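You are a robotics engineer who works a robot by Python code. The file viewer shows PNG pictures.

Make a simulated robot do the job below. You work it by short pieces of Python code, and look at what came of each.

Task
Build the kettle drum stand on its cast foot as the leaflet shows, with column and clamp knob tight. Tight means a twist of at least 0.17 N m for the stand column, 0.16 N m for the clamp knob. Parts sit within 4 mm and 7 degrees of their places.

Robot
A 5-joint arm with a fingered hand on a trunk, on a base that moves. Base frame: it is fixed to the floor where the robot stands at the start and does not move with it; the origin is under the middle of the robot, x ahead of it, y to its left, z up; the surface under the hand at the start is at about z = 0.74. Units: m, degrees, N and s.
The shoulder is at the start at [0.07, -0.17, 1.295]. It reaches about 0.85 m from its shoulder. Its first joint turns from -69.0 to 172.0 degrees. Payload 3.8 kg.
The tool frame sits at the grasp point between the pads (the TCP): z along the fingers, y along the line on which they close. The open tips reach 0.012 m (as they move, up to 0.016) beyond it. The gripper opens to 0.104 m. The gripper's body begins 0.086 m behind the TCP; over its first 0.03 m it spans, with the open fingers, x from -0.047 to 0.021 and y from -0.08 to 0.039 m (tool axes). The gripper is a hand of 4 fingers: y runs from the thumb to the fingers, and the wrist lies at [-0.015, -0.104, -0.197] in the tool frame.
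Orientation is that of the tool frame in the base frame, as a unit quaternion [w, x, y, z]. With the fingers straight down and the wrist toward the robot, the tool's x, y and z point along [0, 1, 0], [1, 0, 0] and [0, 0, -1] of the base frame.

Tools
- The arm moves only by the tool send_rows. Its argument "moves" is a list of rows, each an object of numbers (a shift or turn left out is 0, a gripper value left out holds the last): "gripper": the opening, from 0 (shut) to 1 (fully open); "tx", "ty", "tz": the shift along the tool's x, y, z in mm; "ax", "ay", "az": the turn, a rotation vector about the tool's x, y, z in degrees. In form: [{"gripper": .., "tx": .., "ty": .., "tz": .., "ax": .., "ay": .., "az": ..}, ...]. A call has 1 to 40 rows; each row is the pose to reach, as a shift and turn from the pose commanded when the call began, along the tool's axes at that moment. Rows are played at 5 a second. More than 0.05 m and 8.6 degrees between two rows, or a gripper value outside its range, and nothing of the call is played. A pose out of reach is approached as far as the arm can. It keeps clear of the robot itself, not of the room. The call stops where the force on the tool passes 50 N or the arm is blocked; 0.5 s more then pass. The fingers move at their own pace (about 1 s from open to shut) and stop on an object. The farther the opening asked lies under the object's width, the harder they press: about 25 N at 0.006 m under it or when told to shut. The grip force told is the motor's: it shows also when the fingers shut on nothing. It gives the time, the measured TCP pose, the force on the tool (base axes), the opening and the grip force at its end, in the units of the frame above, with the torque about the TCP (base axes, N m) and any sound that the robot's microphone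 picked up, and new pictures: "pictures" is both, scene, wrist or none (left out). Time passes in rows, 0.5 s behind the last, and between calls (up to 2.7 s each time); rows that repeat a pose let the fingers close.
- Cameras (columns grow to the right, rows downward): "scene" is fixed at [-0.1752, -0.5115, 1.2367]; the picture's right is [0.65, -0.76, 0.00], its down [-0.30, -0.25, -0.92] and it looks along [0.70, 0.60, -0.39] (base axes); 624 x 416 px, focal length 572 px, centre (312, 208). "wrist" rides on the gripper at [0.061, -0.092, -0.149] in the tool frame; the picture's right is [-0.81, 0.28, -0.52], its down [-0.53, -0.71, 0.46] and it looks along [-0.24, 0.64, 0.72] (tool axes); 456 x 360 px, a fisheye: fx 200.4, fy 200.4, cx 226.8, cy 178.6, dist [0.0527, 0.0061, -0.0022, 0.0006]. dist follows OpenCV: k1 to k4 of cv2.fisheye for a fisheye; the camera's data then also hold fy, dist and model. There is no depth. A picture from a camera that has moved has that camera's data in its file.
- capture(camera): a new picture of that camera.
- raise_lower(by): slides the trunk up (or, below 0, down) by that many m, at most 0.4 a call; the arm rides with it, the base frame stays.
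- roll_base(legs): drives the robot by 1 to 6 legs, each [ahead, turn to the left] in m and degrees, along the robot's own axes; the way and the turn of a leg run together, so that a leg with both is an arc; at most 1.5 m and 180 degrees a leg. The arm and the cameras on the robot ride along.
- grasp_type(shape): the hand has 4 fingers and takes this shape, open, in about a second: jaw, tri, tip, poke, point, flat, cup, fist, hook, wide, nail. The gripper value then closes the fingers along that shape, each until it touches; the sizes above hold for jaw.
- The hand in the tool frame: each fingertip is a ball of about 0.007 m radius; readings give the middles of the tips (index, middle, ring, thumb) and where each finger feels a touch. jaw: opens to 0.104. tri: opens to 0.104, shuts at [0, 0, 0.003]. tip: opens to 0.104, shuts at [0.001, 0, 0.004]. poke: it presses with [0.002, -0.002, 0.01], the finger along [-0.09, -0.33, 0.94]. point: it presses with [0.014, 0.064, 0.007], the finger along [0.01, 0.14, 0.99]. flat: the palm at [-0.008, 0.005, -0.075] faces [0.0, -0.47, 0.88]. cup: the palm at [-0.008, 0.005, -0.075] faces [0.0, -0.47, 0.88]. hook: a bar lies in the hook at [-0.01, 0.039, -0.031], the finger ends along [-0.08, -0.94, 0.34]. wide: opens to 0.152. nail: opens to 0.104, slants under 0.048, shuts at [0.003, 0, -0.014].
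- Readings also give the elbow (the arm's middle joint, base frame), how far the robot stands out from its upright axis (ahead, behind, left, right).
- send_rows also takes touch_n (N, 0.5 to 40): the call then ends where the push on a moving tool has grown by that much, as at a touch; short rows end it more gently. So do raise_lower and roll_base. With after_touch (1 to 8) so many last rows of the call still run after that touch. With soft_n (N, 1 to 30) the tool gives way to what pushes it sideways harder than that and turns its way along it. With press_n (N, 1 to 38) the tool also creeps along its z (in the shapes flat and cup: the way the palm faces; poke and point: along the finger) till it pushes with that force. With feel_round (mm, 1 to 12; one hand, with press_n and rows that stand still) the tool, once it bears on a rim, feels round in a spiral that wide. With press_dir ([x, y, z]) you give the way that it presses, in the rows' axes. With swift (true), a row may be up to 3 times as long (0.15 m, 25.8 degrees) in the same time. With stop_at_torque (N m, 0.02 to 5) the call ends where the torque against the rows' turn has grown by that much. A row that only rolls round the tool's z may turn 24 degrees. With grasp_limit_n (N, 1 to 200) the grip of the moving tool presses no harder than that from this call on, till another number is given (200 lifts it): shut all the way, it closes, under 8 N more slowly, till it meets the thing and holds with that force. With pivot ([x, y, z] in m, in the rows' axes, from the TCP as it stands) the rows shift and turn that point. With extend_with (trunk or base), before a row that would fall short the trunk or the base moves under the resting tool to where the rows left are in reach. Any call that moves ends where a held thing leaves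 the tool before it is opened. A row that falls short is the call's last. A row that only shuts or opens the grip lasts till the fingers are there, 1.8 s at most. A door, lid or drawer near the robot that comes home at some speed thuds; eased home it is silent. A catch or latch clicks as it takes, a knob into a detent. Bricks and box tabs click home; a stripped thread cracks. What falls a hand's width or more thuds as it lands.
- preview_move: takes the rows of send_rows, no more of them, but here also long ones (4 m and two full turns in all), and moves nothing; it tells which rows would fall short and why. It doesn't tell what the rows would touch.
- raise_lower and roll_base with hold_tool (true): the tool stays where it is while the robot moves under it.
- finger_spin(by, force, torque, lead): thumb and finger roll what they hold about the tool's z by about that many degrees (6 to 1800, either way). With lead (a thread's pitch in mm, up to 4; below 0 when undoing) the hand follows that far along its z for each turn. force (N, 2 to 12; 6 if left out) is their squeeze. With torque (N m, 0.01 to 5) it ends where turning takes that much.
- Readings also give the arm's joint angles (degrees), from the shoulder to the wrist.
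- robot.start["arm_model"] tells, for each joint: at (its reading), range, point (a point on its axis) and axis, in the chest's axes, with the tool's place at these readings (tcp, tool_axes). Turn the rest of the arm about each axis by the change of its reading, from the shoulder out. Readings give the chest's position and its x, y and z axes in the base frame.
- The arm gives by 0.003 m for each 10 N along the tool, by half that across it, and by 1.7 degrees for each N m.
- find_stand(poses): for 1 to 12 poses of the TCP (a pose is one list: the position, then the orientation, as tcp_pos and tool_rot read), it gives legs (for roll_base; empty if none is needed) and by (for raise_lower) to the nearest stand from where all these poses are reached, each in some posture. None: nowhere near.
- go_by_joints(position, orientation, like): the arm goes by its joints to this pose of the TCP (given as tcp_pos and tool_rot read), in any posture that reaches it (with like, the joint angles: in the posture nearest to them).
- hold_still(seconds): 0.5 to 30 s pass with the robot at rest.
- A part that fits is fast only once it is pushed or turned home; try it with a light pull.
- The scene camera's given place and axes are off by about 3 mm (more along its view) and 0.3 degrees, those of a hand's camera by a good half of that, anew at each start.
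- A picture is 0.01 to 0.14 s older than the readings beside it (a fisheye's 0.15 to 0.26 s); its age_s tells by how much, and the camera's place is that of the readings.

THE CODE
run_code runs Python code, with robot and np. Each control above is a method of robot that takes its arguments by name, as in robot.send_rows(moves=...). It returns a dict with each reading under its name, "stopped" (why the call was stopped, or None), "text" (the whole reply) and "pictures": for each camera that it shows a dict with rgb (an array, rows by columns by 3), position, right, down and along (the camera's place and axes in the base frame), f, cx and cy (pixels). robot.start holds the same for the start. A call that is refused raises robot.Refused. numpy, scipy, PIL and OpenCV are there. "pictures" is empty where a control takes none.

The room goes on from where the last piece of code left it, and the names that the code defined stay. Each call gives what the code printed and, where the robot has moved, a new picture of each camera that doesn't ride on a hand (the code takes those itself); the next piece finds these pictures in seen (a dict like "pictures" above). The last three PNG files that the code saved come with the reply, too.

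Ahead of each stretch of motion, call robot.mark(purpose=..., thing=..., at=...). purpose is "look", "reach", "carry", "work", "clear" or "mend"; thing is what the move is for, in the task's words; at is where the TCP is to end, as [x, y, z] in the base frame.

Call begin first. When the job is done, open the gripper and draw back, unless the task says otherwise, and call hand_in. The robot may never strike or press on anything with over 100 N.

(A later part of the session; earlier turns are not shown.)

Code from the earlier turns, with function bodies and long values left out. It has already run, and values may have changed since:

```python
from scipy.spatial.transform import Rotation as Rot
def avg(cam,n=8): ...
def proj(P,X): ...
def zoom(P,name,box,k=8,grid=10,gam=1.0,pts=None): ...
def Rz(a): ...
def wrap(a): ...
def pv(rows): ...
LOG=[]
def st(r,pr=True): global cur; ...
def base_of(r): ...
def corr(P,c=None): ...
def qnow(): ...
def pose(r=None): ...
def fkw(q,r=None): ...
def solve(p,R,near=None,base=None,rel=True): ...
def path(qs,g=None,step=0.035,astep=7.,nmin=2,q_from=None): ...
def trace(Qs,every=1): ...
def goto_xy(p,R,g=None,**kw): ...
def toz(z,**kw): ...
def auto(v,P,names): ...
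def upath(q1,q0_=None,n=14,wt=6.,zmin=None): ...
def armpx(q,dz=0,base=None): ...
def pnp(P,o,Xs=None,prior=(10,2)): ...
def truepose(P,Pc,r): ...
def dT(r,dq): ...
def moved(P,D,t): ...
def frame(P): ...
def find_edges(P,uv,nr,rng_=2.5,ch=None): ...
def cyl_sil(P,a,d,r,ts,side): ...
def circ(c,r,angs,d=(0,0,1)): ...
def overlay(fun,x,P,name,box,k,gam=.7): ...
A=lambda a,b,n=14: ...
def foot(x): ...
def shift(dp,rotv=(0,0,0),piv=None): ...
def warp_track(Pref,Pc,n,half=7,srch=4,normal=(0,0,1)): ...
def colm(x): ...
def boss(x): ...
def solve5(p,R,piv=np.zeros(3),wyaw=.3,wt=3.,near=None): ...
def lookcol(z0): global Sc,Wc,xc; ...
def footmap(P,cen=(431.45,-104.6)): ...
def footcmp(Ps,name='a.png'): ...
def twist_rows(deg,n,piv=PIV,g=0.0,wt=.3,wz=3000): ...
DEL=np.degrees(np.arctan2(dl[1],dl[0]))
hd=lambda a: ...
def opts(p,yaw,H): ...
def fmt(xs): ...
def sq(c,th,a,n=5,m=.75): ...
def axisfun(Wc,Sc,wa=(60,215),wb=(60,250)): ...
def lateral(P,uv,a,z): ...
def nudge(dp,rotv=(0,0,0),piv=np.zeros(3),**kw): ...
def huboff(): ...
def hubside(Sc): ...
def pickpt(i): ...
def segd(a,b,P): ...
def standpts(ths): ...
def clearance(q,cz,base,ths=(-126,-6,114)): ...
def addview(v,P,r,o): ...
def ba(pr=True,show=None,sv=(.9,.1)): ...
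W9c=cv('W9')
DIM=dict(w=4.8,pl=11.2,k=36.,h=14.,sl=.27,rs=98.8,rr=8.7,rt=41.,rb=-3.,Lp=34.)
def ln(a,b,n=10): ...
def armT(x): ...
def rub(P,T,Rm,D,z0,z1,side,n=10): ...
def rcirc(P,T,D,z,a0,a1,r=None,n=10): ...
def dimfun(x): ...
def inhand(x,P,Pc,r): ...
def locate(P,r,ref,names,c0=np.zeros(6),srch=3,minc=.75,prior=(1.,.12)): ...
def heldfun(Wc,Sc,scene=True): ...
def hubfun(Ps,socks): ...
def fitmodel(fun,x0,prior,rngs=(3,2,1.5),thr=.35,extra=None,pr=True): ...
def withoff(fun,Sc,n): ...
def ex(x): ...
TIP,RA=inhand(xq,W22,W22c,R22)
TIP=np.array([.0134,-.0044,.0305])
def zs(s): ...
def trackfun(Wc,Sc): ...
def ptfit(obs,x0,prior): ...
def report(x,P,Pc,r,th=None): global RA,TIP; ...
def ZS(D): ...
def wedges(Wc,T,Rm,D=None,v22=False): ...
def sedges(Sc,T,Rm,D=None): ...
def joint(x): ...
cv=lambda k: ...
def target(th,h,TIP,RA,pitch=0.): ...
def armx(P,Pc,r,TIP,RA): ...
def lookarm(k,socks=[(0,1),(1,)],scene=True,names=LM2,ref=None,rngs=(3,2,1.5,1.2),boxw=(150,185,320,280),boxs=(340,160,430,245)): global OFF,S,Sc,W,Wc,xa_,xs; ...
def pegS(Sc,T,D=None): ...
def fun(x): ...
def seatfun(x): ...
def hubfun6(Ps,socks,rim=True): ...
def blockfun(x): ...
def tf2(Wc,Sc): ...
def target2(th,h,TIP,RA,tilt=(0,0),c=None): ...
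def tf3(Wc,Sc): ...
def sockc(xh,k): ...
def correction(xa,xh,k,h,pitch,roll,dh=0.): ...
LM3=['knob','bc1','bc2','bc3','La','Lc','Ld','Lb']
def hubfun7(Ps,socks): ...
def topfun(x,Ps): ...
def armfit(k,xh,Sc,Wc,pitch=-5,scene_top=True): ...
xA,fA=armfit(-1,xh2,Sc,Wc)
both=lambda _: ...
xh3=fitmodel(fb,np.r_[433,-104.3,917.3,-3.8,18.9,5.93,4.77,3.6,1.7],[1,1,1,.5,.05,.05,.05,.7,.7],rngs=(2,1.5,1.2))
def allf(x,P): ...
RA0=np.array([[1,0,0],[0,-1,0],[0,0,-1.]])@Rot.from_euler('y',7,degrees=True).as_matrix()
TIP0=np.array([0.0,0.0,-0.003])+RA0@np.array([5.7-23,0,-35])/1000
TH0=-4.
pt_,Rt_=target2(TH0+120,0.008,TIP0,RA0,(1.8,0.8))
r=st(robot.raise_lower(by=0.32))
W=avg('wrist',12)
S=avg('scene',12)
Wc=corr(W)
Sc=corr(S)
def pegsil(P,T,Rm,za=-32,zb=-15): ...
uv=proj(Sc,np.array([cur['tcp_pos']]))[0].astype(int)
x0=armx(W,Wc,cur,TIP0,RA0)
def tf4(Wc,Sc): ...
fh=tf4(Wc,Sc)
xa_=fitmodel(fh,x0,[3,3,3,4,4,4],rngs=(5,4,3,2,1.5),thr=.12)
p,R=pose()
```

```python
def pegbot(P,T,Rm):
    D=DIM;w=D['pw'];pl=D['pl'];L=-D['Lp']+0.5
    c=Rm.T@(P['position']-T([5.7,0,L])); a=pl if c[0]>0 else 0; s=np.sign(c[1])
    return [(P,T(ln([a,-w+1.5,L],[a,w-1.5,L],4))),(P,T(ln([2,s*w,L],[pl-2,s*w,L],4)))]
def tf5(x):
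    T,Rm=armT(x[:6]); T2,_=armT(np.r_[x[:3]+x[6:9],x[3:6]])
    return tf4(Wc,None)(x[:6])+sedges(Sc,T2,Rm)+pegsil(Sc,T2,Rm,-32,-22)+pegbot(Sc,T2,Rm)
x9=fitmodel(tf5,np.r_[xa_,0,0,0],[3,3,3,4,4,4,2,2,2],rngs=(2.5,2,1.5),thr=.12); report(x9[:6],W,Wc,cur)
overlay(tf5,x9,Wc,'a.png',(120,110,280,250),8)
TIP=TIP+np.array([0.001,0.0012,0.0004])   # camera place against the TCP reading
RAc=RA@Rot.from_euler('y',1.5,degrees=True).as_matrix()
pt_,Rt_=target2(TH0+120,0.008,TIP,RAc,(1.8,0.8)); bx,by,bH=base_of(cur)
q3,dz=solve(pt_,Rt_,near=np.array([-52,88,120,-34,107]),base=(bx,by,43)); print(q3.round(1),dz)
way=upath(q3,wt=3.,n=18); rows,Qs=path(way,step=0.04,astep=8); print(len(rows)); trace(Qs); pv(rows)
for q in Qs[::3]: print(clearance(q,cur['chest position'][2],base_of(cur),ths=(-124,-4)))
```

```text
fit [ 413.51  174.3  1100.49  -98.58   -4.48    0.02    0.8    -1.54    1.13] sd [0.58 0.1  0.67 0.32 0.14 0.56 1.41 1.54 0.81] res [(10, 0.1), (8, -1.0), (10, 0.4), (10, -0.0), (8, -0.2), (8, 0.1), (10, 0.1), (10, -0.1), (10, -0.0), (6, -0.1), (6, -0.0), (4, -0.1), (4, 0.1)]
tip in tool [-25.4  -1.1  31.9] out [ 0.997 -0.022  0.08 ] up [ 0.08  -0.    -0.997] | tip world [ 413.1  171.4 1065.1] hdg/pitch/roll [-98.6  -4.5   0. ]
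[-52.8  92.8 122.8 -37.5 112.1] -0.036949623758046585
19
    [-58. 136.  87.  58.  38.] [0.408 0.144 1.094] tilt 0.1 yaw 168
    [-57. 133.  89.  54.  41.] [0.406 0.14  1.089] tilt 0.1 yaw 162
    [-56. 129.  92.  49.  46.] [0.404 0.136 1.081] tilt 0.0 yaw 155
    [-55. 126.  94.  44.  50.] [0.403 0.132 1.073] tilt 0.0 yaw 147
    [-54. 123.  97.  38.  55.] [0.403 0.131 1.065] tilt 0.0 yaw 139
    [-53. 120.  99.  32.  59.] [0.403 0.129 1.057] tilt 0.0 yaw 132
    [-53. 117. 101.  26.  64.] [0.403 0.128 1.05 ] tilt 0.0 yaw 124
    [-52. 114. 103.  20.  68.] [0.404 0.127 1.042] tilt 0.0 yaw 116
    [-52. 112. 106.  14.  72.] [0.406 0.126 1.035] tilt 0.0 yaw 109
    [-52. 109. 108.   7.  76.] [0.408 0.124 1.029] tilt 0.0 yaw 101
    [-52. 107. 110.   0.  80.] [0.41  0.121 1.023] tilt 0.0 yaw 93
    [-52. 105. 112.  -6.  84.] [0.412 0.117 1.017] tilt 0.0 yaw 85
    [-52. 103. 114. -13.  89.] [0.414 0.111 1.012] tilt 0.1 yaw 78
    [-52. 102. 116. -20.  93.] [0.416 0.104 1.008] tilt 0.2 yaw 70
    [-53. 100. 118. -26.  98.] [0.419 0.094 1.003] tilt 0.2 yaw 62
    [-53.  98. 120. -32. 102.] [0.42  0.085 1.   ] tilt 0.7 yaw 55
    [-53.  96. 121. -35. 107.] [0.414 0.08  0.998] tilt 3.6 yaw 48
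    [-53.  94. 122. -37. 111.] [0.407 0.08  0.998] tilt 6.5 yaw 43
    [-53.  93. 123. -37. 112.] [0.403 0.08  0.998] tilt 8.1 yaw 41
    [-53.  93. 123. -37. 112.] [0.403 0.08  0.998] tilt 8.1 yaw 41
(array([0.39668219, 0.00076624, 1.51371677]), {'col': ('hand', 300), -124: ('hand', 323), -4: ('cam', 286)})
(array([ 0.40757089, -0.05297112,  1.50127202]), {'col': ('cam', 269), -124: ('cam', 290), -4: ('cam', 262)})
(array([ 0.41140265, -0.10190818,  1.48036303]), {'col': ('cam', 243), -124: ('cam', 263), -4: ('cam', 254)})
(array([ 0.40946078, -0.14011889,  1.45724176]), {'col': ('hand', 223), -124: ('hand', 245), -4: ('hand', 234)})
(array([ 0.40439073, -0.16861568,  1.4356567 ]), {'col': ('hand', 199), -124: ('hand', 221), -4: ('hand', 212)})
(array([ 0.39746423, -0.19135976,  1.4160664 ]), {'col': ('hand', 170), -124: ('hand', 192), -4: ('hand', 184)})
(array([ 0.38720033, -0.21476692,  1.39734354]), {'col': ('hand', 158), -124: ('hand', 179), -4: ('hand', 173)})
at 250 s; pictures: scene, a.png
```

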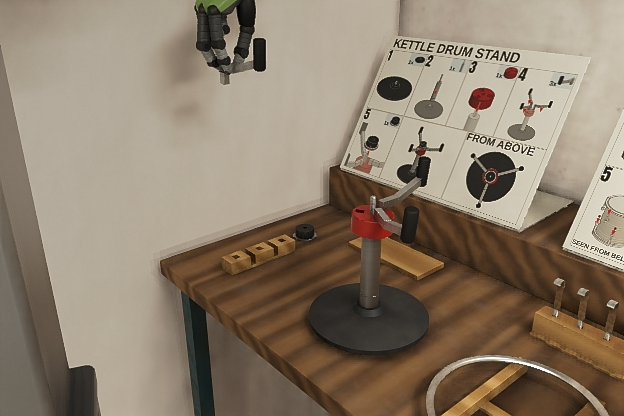

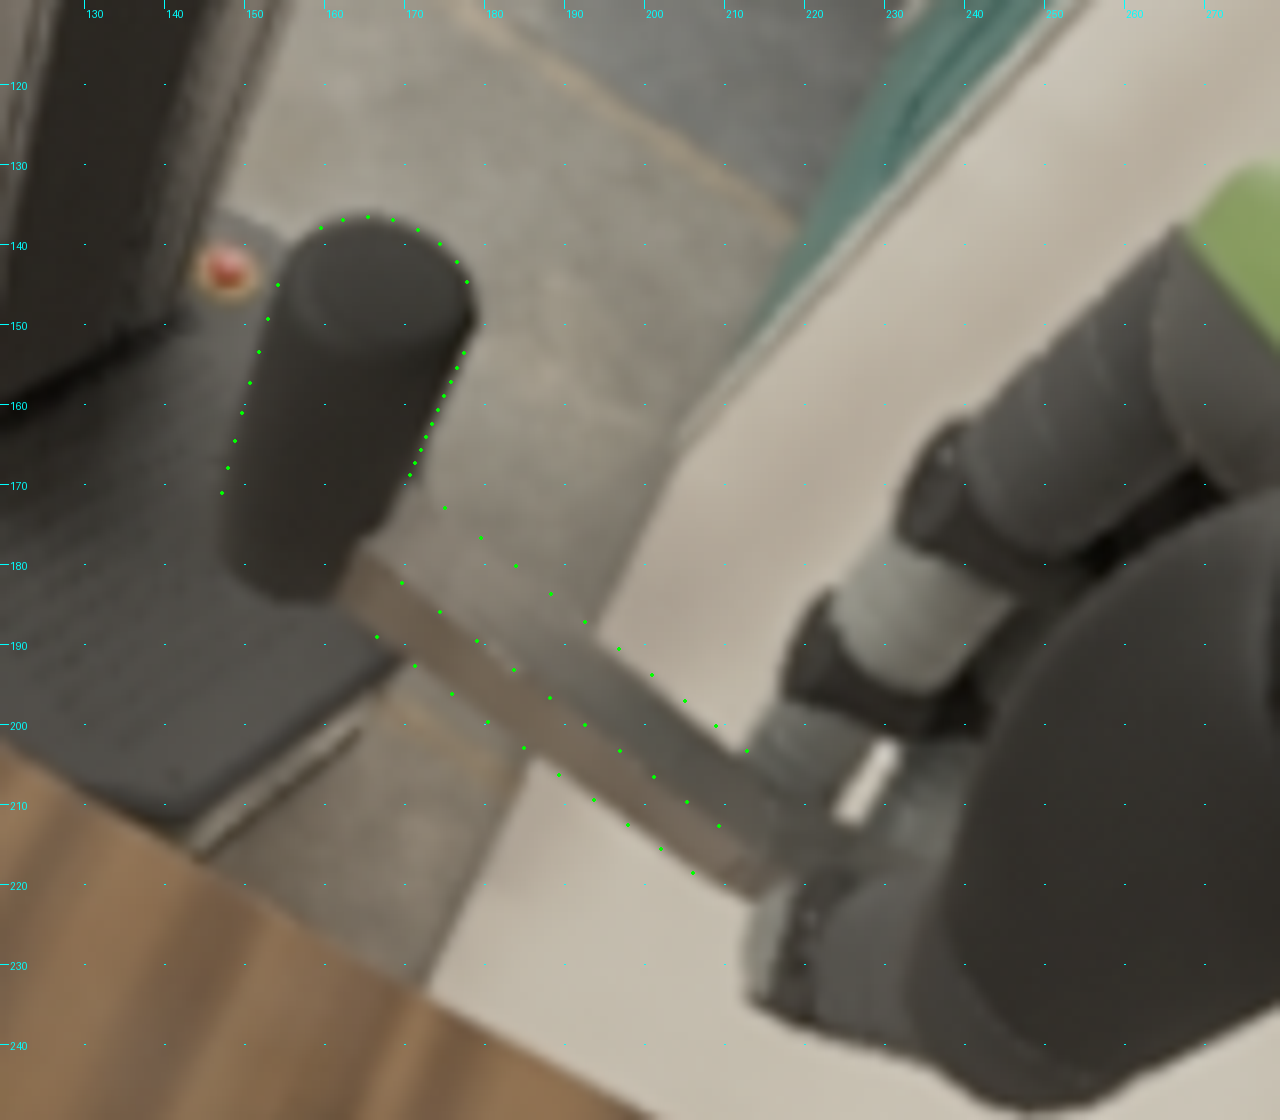

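```python
r=st(robot.send_rows(moves=rows))
r=st(robot.roll_base(legs=[[0,round(43-base_of(cur)[2],1)]])); print(base_of(cur), r.get('touch'))
q,dz=solve(pt_,Rt_); print(q.round(1),(q-qnow()).round(1),dz,pt_); rows,Qs=path(q); trace(Qs)
```

```text
t 254.6 stop None | tcp [0.4035, 0.08, 0.9997] yaw 41.3 zaxis [-0.092  0.103 -0.99 ] | F [0.4, 0.3, -0.6] T [-0.05, -0.02, 0.01] | w 0.0048 11.1 | q [-52.7, 93.0, 0.0, 122.9, 0.0, -37.6, 112.2] chest [-0.1019, -0.0429, 1.4112]
    {'touch': [[0.0092, 0.004, 0.0035], [-0.0094, 0.005, 0.0037], None, [-0.0001, -0.0045, 0.0033]], "joints allow a turn about the tool's z of": [0.0, 0.0]}
t 256.1 stop None | tcp [0.4183, -0.0696, 0.9987] yaw 24.7 zaxis [-0.057  0.126 -0.99 ] | F [1.2, -0.2, -0.6] T [-0.01, 0.01, 0.02] | w 0.0048 10.9 | q [-52.7, 93.1, 0.0, 122.7, 0.0, -37.4, 112.2] chest [-0.1019, -0.0432, 1.4127]
    {'touch': [[0.0087, 0.0046, 0.0034], [-0.0089, 0.0051, 0.0043], None, [0.0, -0.0047, 0.003]]}
(-0.10226750000000001, -0.043539, np.float64(42.689957779197584)) [[0.0087, 0.0046, 0.0034], [-0.0089, 0.0051, 0.0043], None, [0.0, -0.0047, 0.003]]
[-52.7  93.2 122.9 -37.4 112.3] [-0.   0.1  0.2  0.   0.1] -0.03825133684579371 [ 0.41718603 -0.06863491  0.96086545]
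    [-53.  93. 123. -37. 112.] [ 0.418 -0.07   1.   ] tilt 7.9 yaw 25
    [-53.  93. 123. -37. 112.] [ 0.417 -0.07   1.001] tilt 8.0 yaw 25
    [-53.  93. 123. -37. 112.] [ 0.417 -0.07   1.001] tilt 8.0 yaw 25
    [-53.  93. 123. -37. 112.] [ 0.417 -0.07   1.001] tilt 8.0 yaw 25
at 256 s; pictures: scene
```

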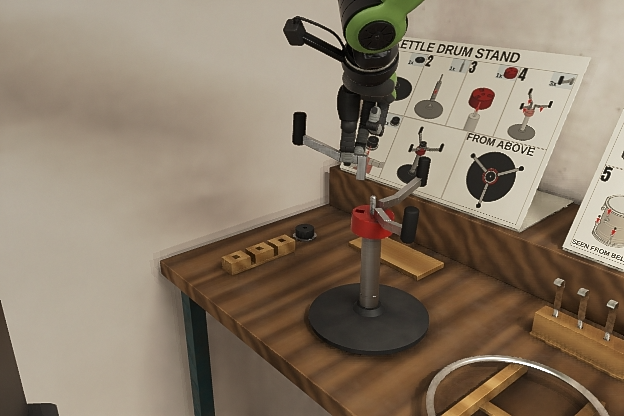

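```python
r=st(robot.raise_lower(by=-0.037))
```

```text
t 257.2 stop None | tcp [0.418, -0.071, 0.9616] yaw 24.7 zaxis [-0.057  0.129 -0.99 ] | F [-0.3, -0.2, -0.1] T [-0.01, 0.02, 0.02] | w 0.0049 11.4 | q [-52.8, 93.1, 0.0, 122.6, 0.0, -37.2, 112.2] chest [-0.1015, -0.0437, 1.3742]
    {'touch': [[0.0077, 0.0044, 0.0042], [-0.0091, 0.004, 0.0036], None, [-0.0001, -0.0051, 0.0036]]}
at 257 s; pictures: scene
```

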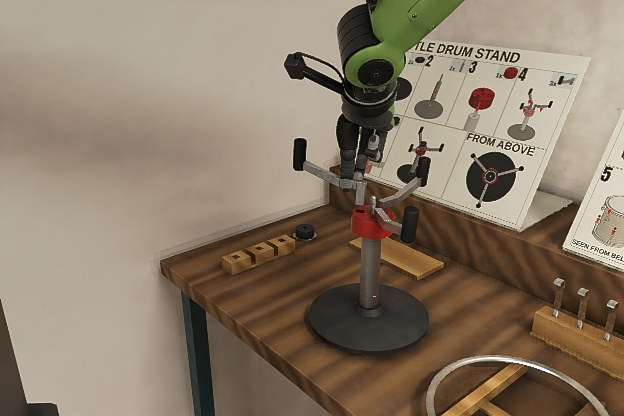

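```python
W=avg('wrist',12); S=avg('scene',12)
Wc,c,o=locate(W,cur,W9c,LM3); Sc=corr(S)
fb=hubfun7([Wc,Sc],[[(1,(1,1,1,1))],[(1,(1,1,1,1))]])
def tf6(x):
    T,Rm=armT(x); return tf4(Wc,None)(x)+sedges(Sc,T,Rm)+pegsil(Sc,T,Rm,-32,-16)+pegbot(Sc,T,Rm)
x0=armx(W,Wc,cur,TIP,RA)
both=lambda _:tf6(x0)+fb(xh3)
overlay(both,None,Wc,'a.png',(130,120,290,270),8);overlay(both,None,Sc,'b.png',(280,125,400,235),10)
```

```text
too few landmarks {'bc3': (np.float64(199.7225476161422), np.float64(161.90815681888782))}
at 257 s; pictures: a.png, b.png
```

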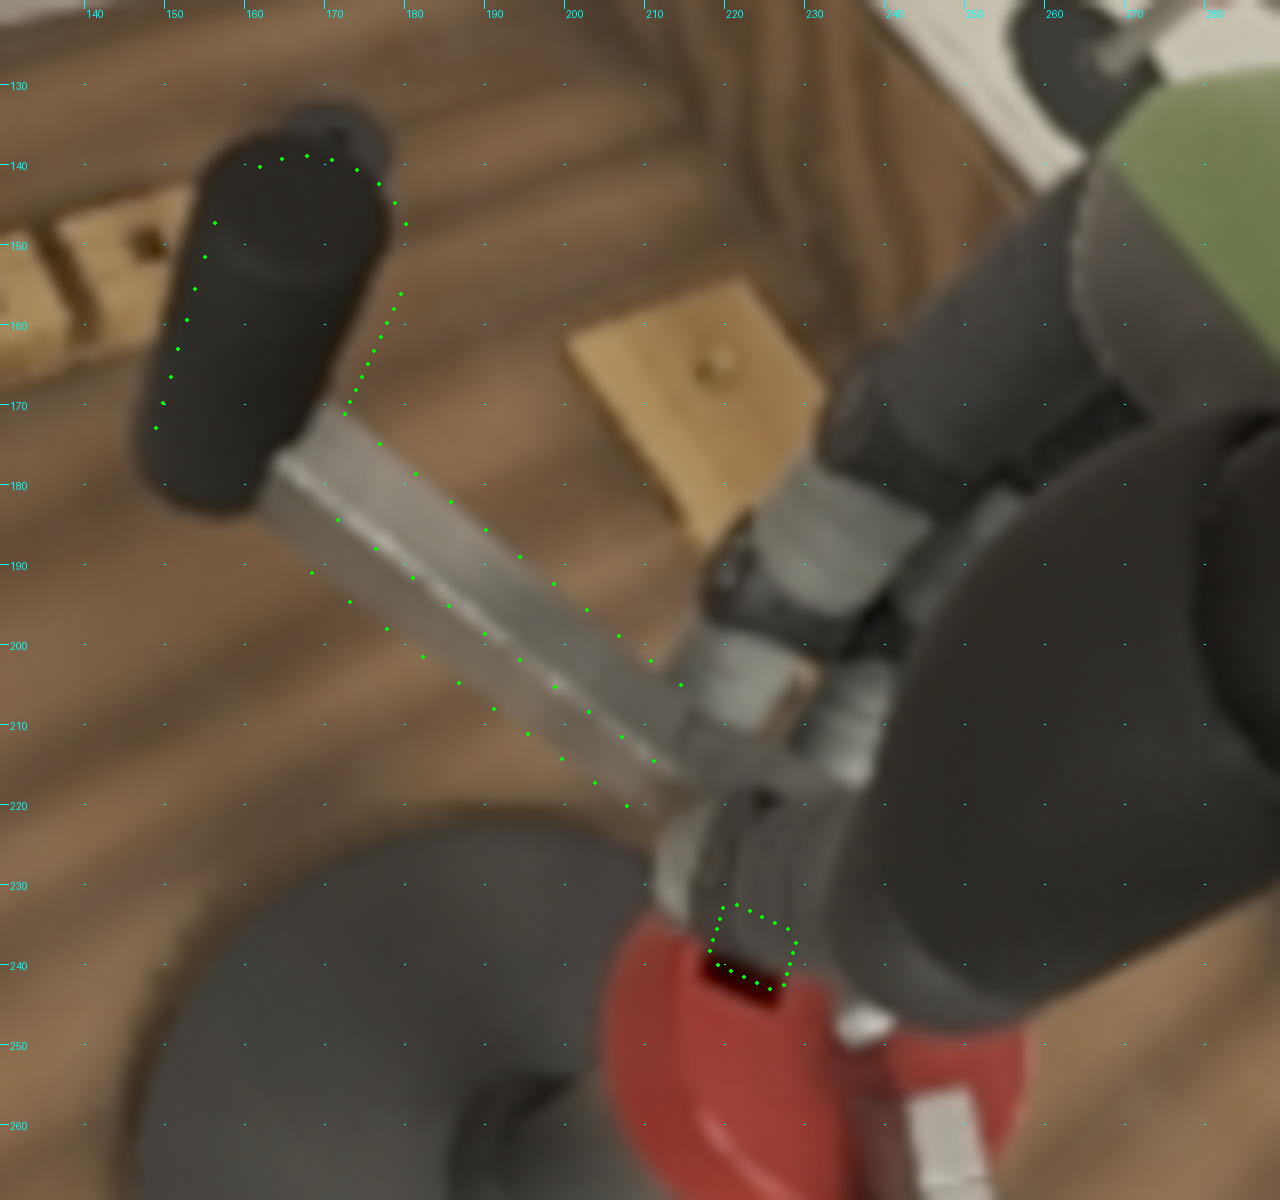

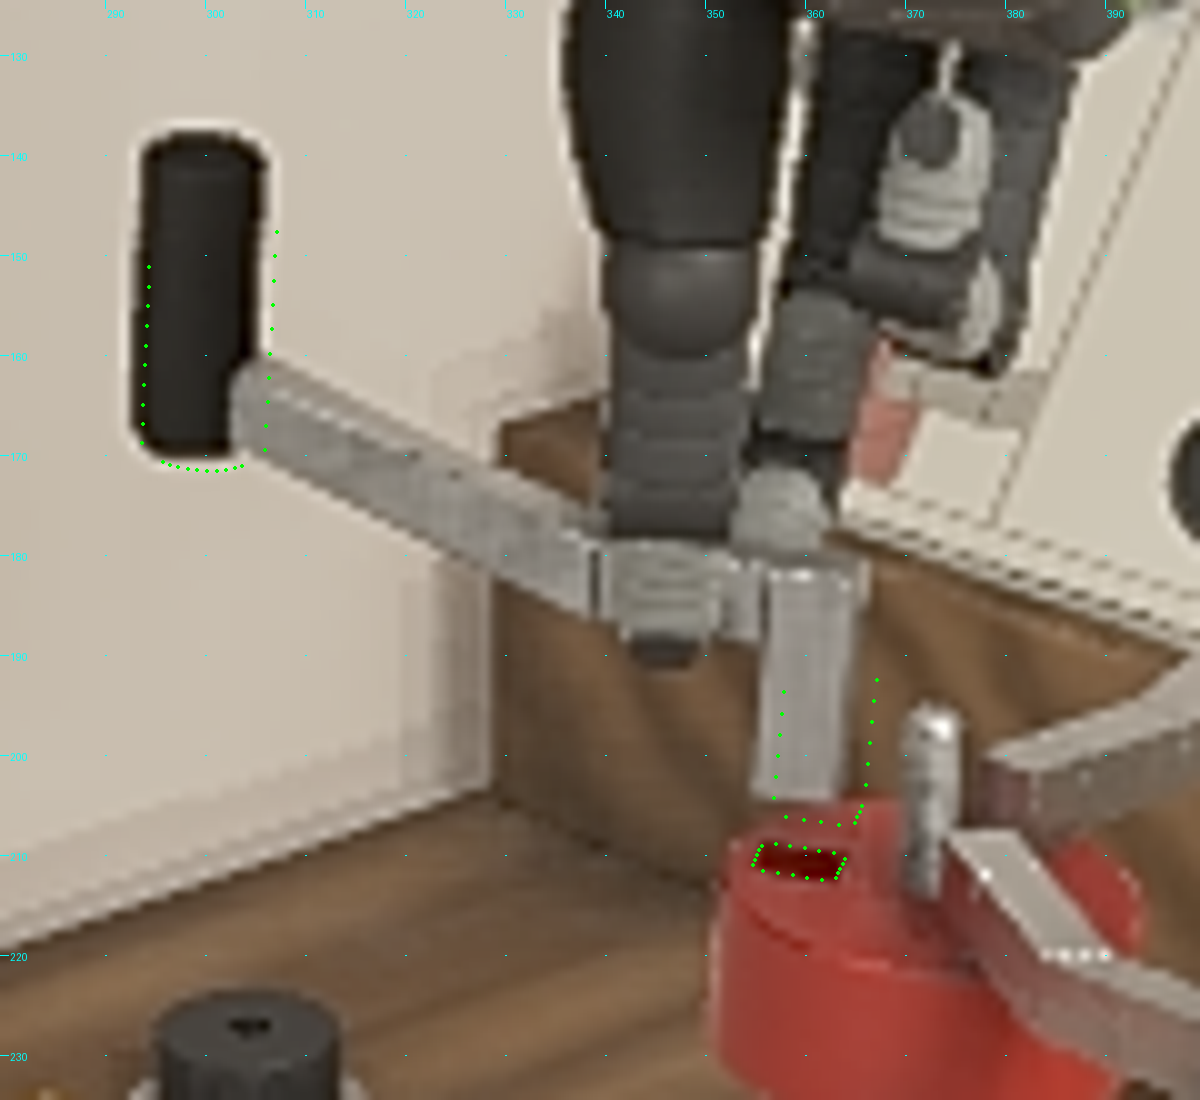

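```python
def joint3(x):
    xa=x[:6]; off=x[6:9]; hh=np.r_[x[9:13],xh3[4:]]; xa1=x[13:19]
    sh=lambda v:np.r_[v[:3]+off,v[3:]]
    T,Rm=armT(xa); D=DIM;b=D['w'];zs=ZS(D);h=D['h']
    o=tf4(Wc,None)(sh(xa)); o=[o[0],o[2],o[3],o[4]]; Tw,_=armT(sh(xa))
    v=np.degrees(np.arctan2(*(Rm.T@(Wc['position']-Tw([97,0,20])))[[1,0]]))
    o=tf4(Wc,None)(sh(xa)); o=[o[1],o[2],o[3],o[4],rcirc(Wc,Tw,D,D['rb'],v-70,v+10,r=D['rr']-1.2,n=6)]
    o+=[rub(Sc,T,Rm,D,24,42,1),rub(Sc,T,Rm,D,8,42,-1),rcirc(Sc,T,D,D['rb'],v-10,v+50,r=D['rr']-1.5)]+pegsil(Sc,T,Rm,-32,-16)+pegbot(Sc,T,Rm)[1:]
    o+=[(Sc,T(ln([55,b,zs(55)-h],[84,b,zs(84)-h]))),(Sc,T(ln([55,-b,zs(55)],[80,-b,zs(80)])))]
    o+=hubfun7([Sc],[[(1,(1,1,1,1))]])(hh)+[e for e in hubfun7([Wc],[[(1,(0,1,0,0))]])(sh(hh))]
    sc=sockc(sh(hh),1)/1000; th=hh[3]+120
    o+=[(Wc,sc+hd(th)*s*0.0059+hd(th+90)*np.linspace(.0015,.004,3)[:,None],(1,0,0)) for s in (1,-1)]
    o+=topfun(sh(xa1),[Wc])+topfun(xa1,[Sc])+sedges(Sc,*armT(xa1))
    return o
x0=np.r_[armx(W,Wc,cur,TIP,RA)+np.r_[hd(116)*2.5+[0,0,2],0,0,0],-1,1,0,xh3[:4],xA]
xj=fitmodel(joint3,x0,[3,3,3,3,3,3,2,2,2,1,1,1,.7,1.5,1.5,1,1,1,2],rngs=(3,2.5,2,1.5,1.2),thr=.12)
def rel(xj):
    T,Rm=armT(xj[:6]); tip=T([5.7,0,-DIM['Lp']])*1000; hh=np.r_[xj[9:13],xh3[4:]]; th=hh[3]+120; d=tip-sockc(hh,1)
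    print('tip - socket',d.round(1),'radial %.1f tang %.1f'%(d@hd(th),d@hd(th+90)),'heading err %.1f'%wrap(xj[3]-th),'pitch roll',xj[4:6].round(1)); return d,hh
d,hh=rel(xj)
overlay(joint3,xj,Wc,'a.png',(130,120,290,320),6);overlay(joint3,xj,Sc,'b.png',(280,125,430,250),8)
```

```text
fit [ 432.69  -90.37  960.68  116.27    3.6     0.64   -2.69   -1.8    -1.    434.97 -102.44  916.05   -4.23  427.28 -114.94  930.24 -124.12   -5.09   -3.04] sd [0.7  0.55 0.41 0.37 0.25 1.04 0.54 0.45 0.36 0.62 0.45 0.36 0.69 0.63 0.45 0.38 0.2  0.17 0.57] res [(10, -0.2), (10, 0.3), (10, 0.0), (8, -0.0), (6, 0.1), (10, 0.0), (10, 0.1), (10, 0.3), (6, -0.2), (5, -0.7), (4, 0.6), (10, 0.4), (9, -0.1), (5, 0.0), (5, 0.1), (5, 0.1), (5, 0.2), (5, 0.0), (3, 0.2), (3, -0.0), (10, -0.1), (10, -0.0), (5, -0.1), (10, 0.1), (10, -0.0), (5, -0.0), (10, 0.1), (10, -0.1), (10, -0.0)]
tip - socket [2.1 2.  8.7] radial 0.9 tang -2.7 heading err 0.5 pitch roll [3.6 0.6]
at 257 s; pictures: a.png, b.png
```

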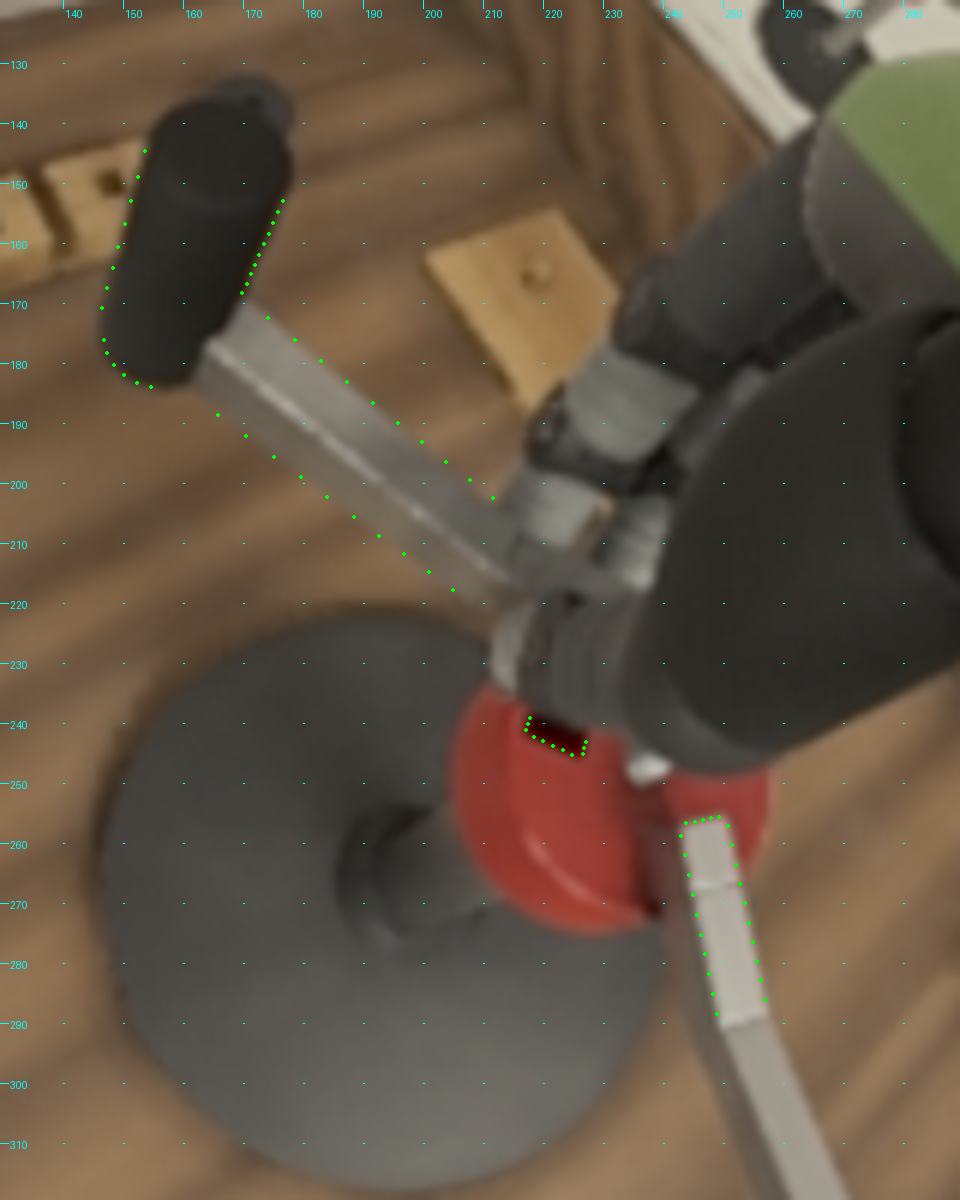

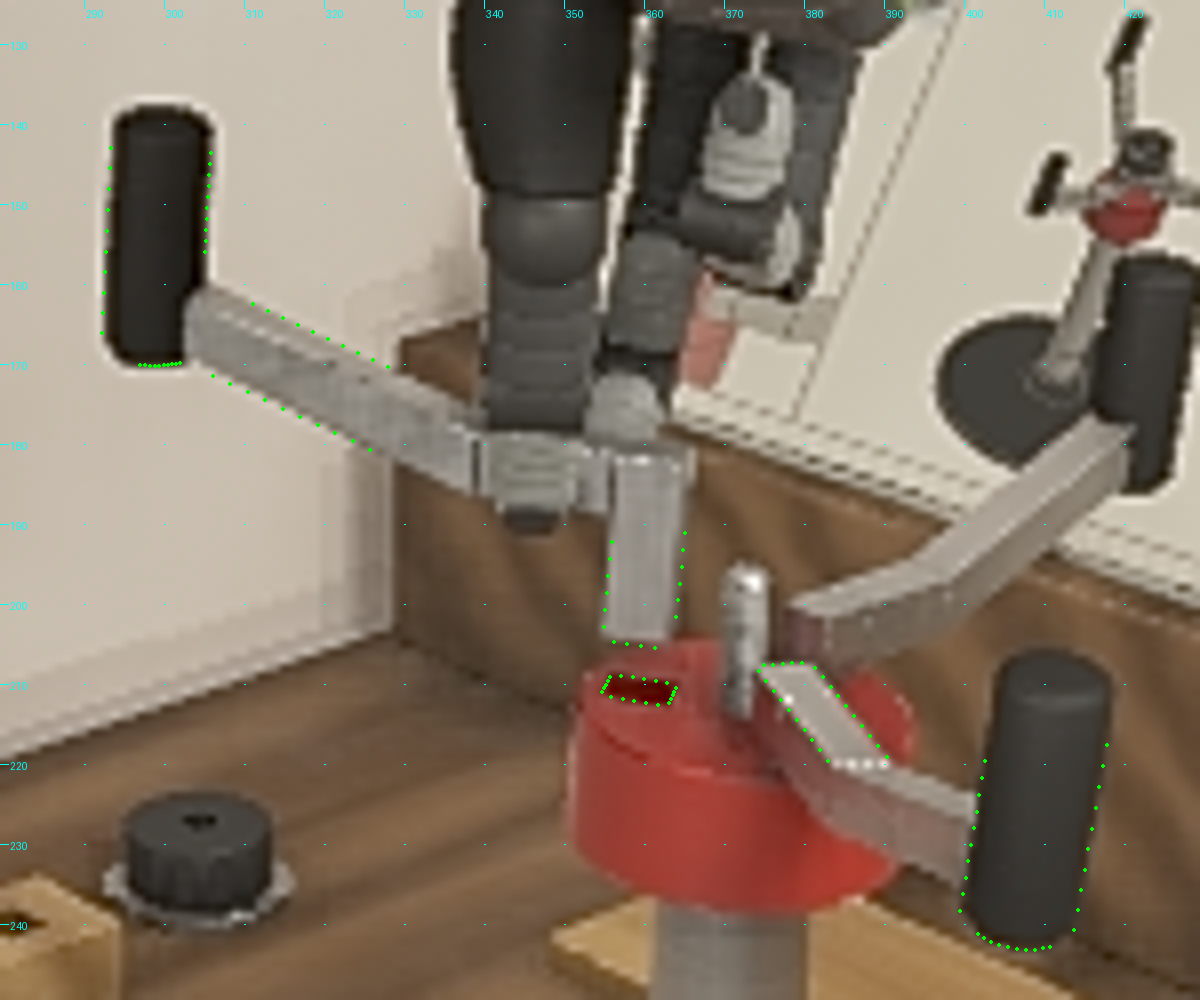

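```python
p,R=pose(); q_0=qnow(); dp=hd(206)*0.0026-hd(116)*0.0005
for dyaw in (0,1,2,-1,-2):
    Rn=Rz(dyaw)@R; pn=p+dp+R@TIP-Rn@TIP
    q,dz=solve(pn,Rn); print(dyaw,(q-q_0).round(2),round(dz*1000,1))
```

```text
0 [ 0.3  -1.47  0.06 -0.   -1.4 ] 1.9
1 [ 0.4  -1.87 -0.35  1.02 -2.59] 3.2
2 [ 0.48 -2.22 -0.77  2.05 -3.73] 4.4
-1 [ 0.17 -1.03  0.47 -1.02 -0.16] 0.6
-2 [ 0.02 -0.54  0.87 -2.04  1.14] -0.7
at 257 s; pictures: none, as the robot has not moved
```

```python
q,dz=solve(p+dp,R); rows,Qs=path(q,nmin=2); r=st(robot.send_rows(moves=rows)); mv=(fkw(qnow())[0]-fkw(q_0)[0])*1000; print(mv.round(1),mv@hd(116),mv@hd(206))
Wprev,Sprev,xjprev=Wc,Sc,xj
```

```text
t 258.3 stop None | tcp [0.4167, -0.0718, 0.9603] yaw 24.7 zaxis [-0.057  0.129 -0.99 ] | F [0.3, -0.5, 0.0] T [0.02, -0.02, 0.02] | w 0.0049 11.1 | q [-52.7, 92.2, 0.0, 122.7, 0.0, -37.3, 111.3] chest [-0.1012, -0.0439, 1.3742]
    {'touch': [[0.0075, 0.0046, 0.0035], [-0.0089, 0.0055, 0.0041], None, [-0.0003, -0.0058, 0.0037]], "joints allow a turn about the tool's z of": [0.0, 0.0]}
[-1.9 -1.4 -1.5] -0.3986196930888212 2.2965383685061744
at 258 s; pictures: scene
```

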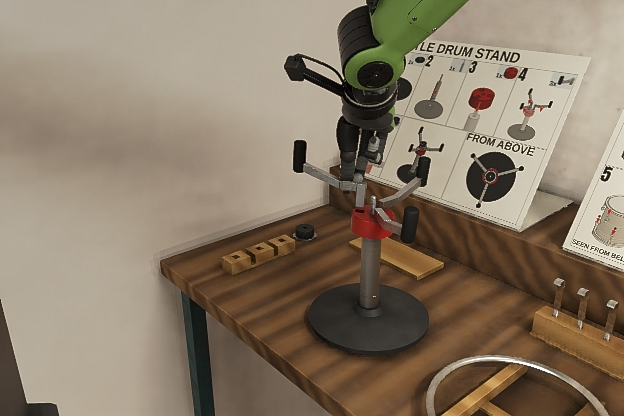

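```python
W=avg('wrist',12); S=avg('scene',12); Wc=corr(W); Sc=corr(S)
x0=xj.copy(); x0[:3]+=mv; x0[6:9]=xj[6:9]+(Wc['position']-Wprev['position'])*1000-mv; print(x0[6:9])
xj=fitmodel(joint3,x0,[3,3,3,3,3,3,2,2,2,1,1,1,.7,1.5,1.5,1,1,1,2],rngs=(2.5,2,1.5,1.2),thr=.12); d,hh=rel(xj)
overlay(joint3,xj,Wc,'a.png',(190,190,270,280),13);overlay(joint3,xj,Sc,'b.png',(340,175,390,220),24)
```

```text
[-2.99806439 -2.83796016 -0.62709355]
fit [ 431.31  -91.67  958.82  116.16    3.46    0.77   -3.35   -2.78   -0.33  435.53 -101.91  915.73   -4.36  428.34 -114.14  929.7  -124.03   -5.18   -3.03] sd [0.67 0.52 0.41 0.37 0.25 1.05 0.51 0.43 0.35 0.59 0.42 0.34 0.67 0.6  0.43 0.37 0.2  0.17 0.57] res [(10, -0.1), (10, 0.3), (10, 0.1), (8, -0.1), (6, 0.1), (10, -0.0), (10, 0.1), (10, 0.4), (6, -0.1), (5, -0.6), (4, 0.4), (10, 0.3), (10, -0.1), (5, 0.2), (5, 0.1), (5, 0.2), (5, 0.1), (5, -0.0), (3, 0.2), (3, -0.1), (10, -0.1), (10, 0.0), (5, -0.1), (10, 0.0), (10, -0.1), (5, -0.0), (10, 0.1), (10, -0.1), (10, -0.0)]
tip - socket [0.1 0.  7.2] radial 0.0 tang -0.1 heading err 0.5 pitch roll [3.5 0.8]
at 258 s; pictures: a.png, b.png
```

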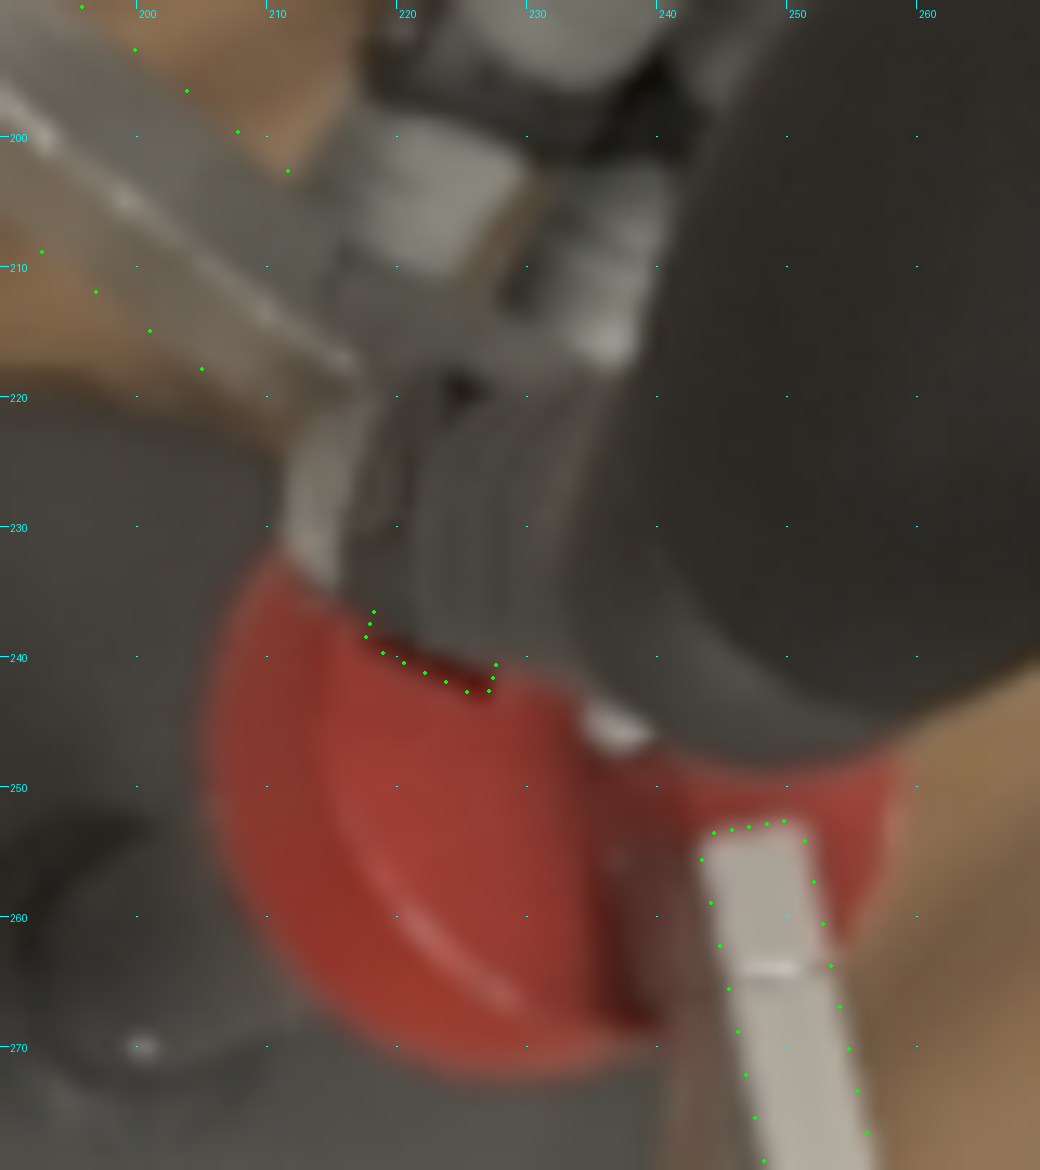

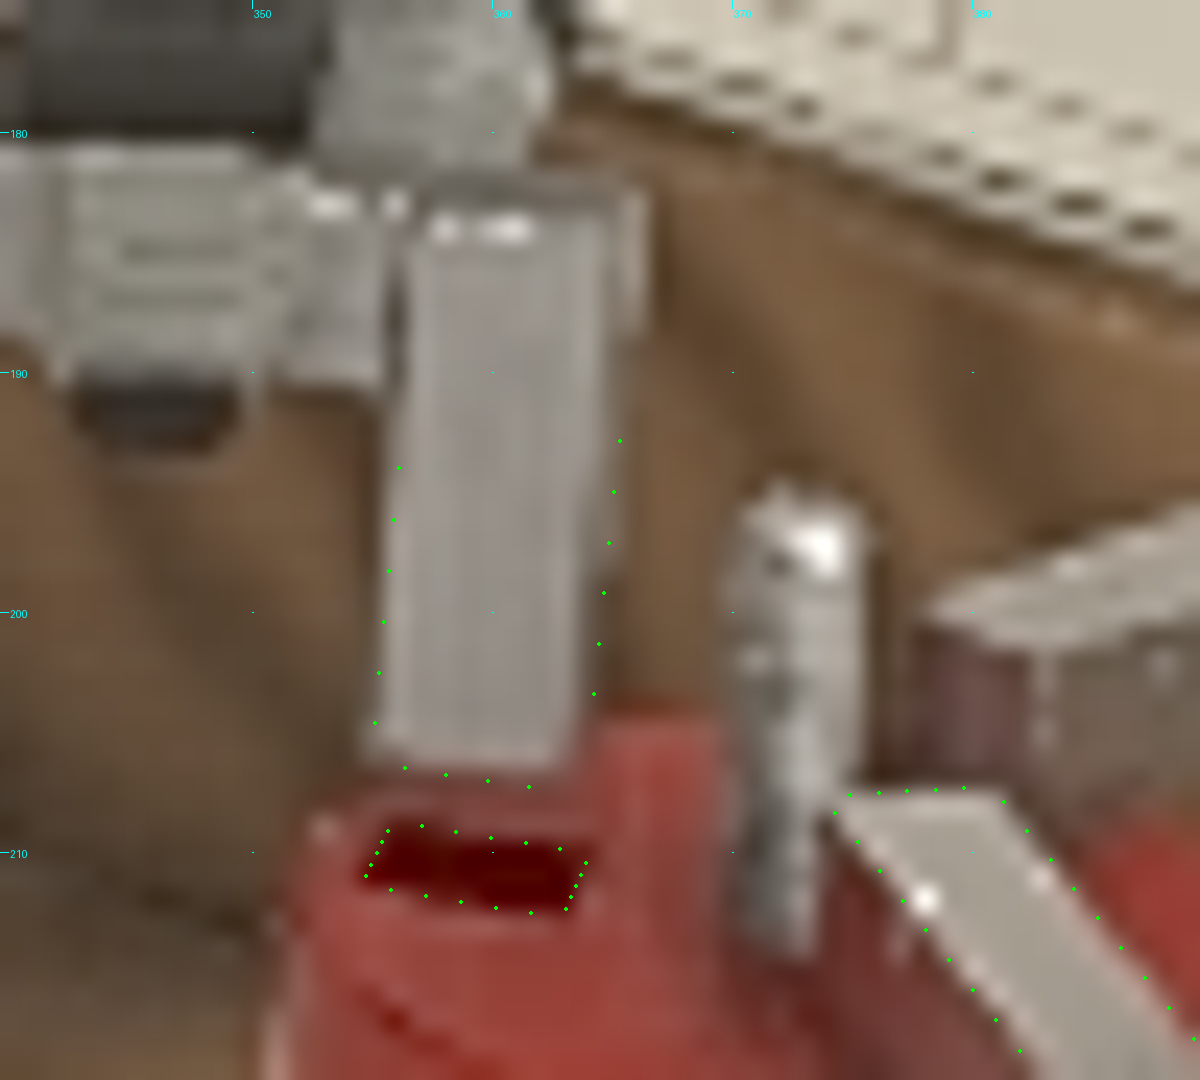

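```python
z0=cur['chest position'][2]
r=st(robot.raise_lower(by=-0.033,touch_n=3)); print(z0-cur['chest position'][2])
```

```text
t 260.1 stop the force on the tool changed by as much as was asked; the commanded pose is now the measured one | tcp [0.4165, -0.0703, 0.9472] yaw 24.7 zaxis [-0.057  0.129 -0.99 ] | F [0.3, 0.5, -0.4] T [0.02, 0.0, 0.02] | w 0.0049 11.0 | q [-52.7, 92.5, 0.0, 123.0, 0.0, -37.7, 111.6] chest [-0.1011, -0.0434, 1.3603]
    {'touch': [[0.0078, 0.0032, 0.004], [-0.0098, 0.0048, 0.0042], None, [-0.0004, -0.0064, 0.0031]]}
0.013900000000000023
at 260 s; pictures: scene
```

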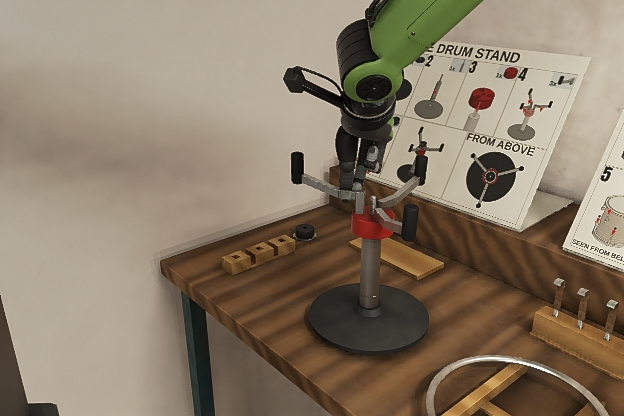

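```python
W=avg('wrist',10); S=avg('scene',10); Wc=corr(W); Sc=corr(S)
zoom(Wc,'a.png',(130,120,290,300),6,gam=.7);zoom(Sc,'b.png',(280,140,430,250),8,gam=.8)
```

```text
at 260 s; pictures: a.png, b.png
```

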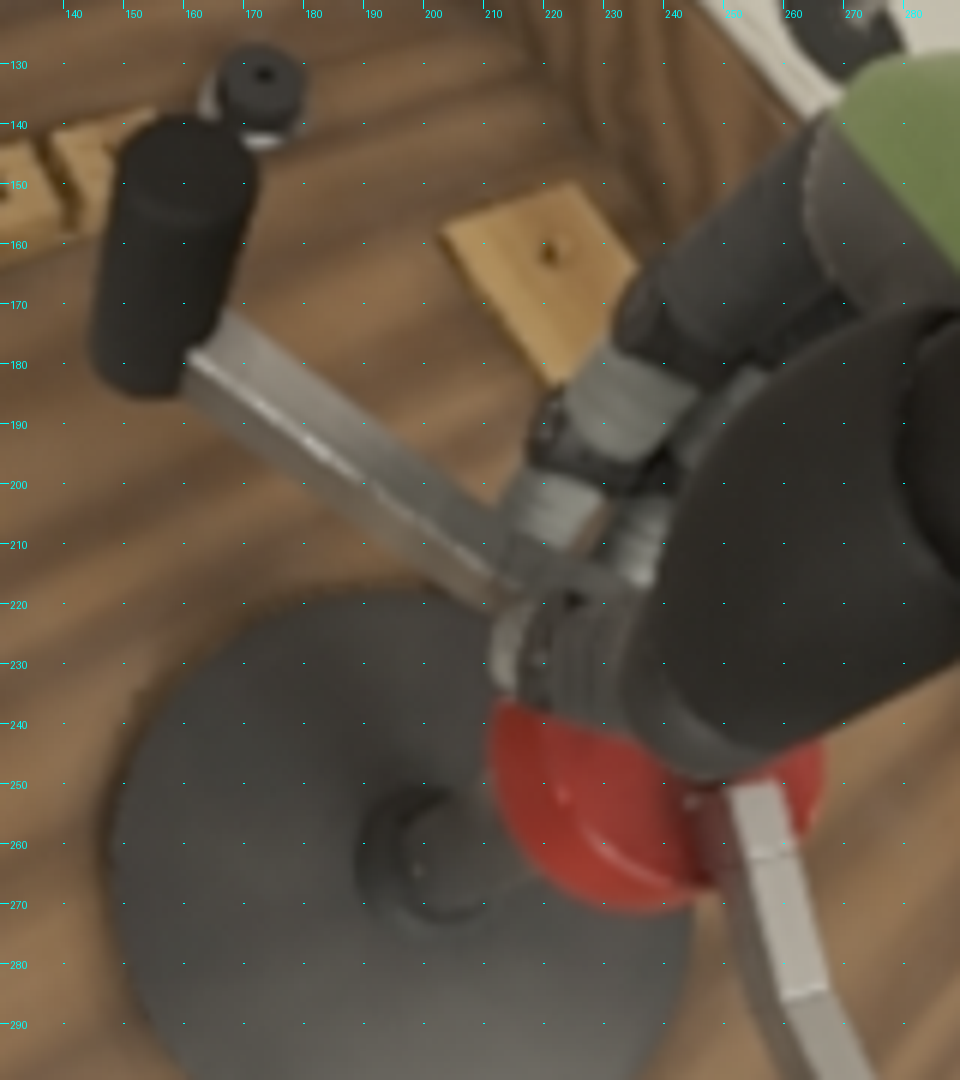

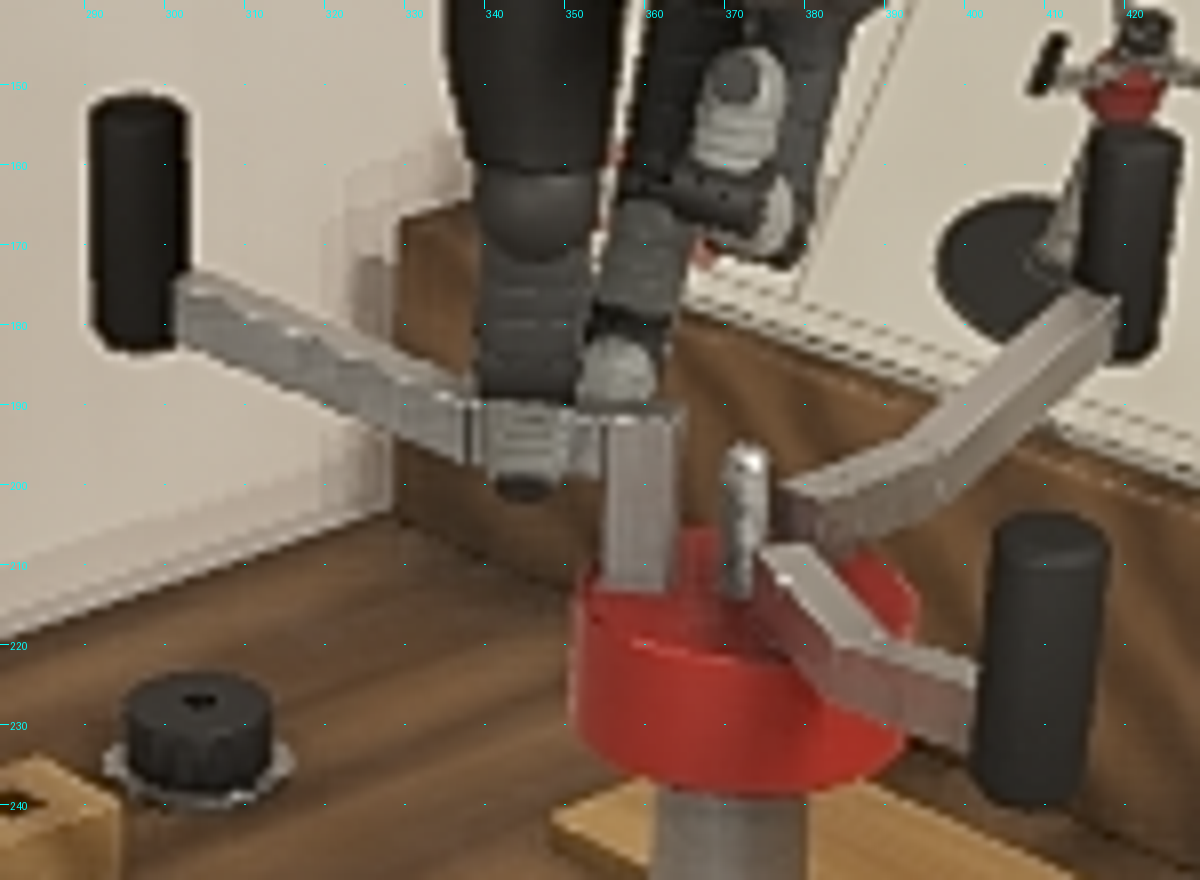

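```python
x0=xj.copy(); x0[2]-=12.5; x0[4]-=3.5; x0[6:9]=xj[6:9]*0.7
def j3b(x):
    o=joint3(x); return o[:10]+o[11:13]+o[20:]
xk=fitmodel(j3b,x0,[3,3,3,3,3,3,2,2,2,1,1,1,.7,1.5,1.5,1,1,2,3],rngs=(4,3,2.5,2,1.5,1.2),thr=.12); d,hh=rel(xk)
overlay(joint3,xk,Sc,'b.png',(340,185,390,230),24)
print(cur['contact_force'],[l['contact_force'] for l in LOG[-4:]])
```

```text
fit [ 429.77  -90.64  946.9   116.      0.48    0.53   -3.48   -3.94    1.55  435.53 -101.91  915.73   -4.36  428.9  -113.34  929.07 -122.91   -3.63   -0.61] sd [0.85 0.68 0.5  0.34 0.3  1.   0.71 0.62 0.39 1.   1.   1.   0.7  0.82 0.59 0.47 0.23 0.18 0.61] res [(10, -0.2), (10, 0.4), (10, -0.0), (8, -0.0), (6, 0.1), (10, 0.2), (10, -0.1), (10, 0.3), (6, -0.1), (4, -0.5), (10, 0.4), (10, 0.0), (10, -0.1), (10, -0.0), (5, 0.0), (10, 0.1), (10, -0.1), (4, -0.0), (9, 0.2), (10, -0.2), (10, -0.0)]
tip - socket [-0.5 -0.5 -5.1] radial -0.2 tang 0.7 heading err 0.4 pitch roll [0.5 0.5]
[0.3, 0.5, -0.4] [[1.2, -0.2, -0.6], [-0.3, -0.2, -0.1], [0.3, -0.5, 0.0], [0.3, 0.5, -0.4]]
at 260 s; pictures: b.png
```

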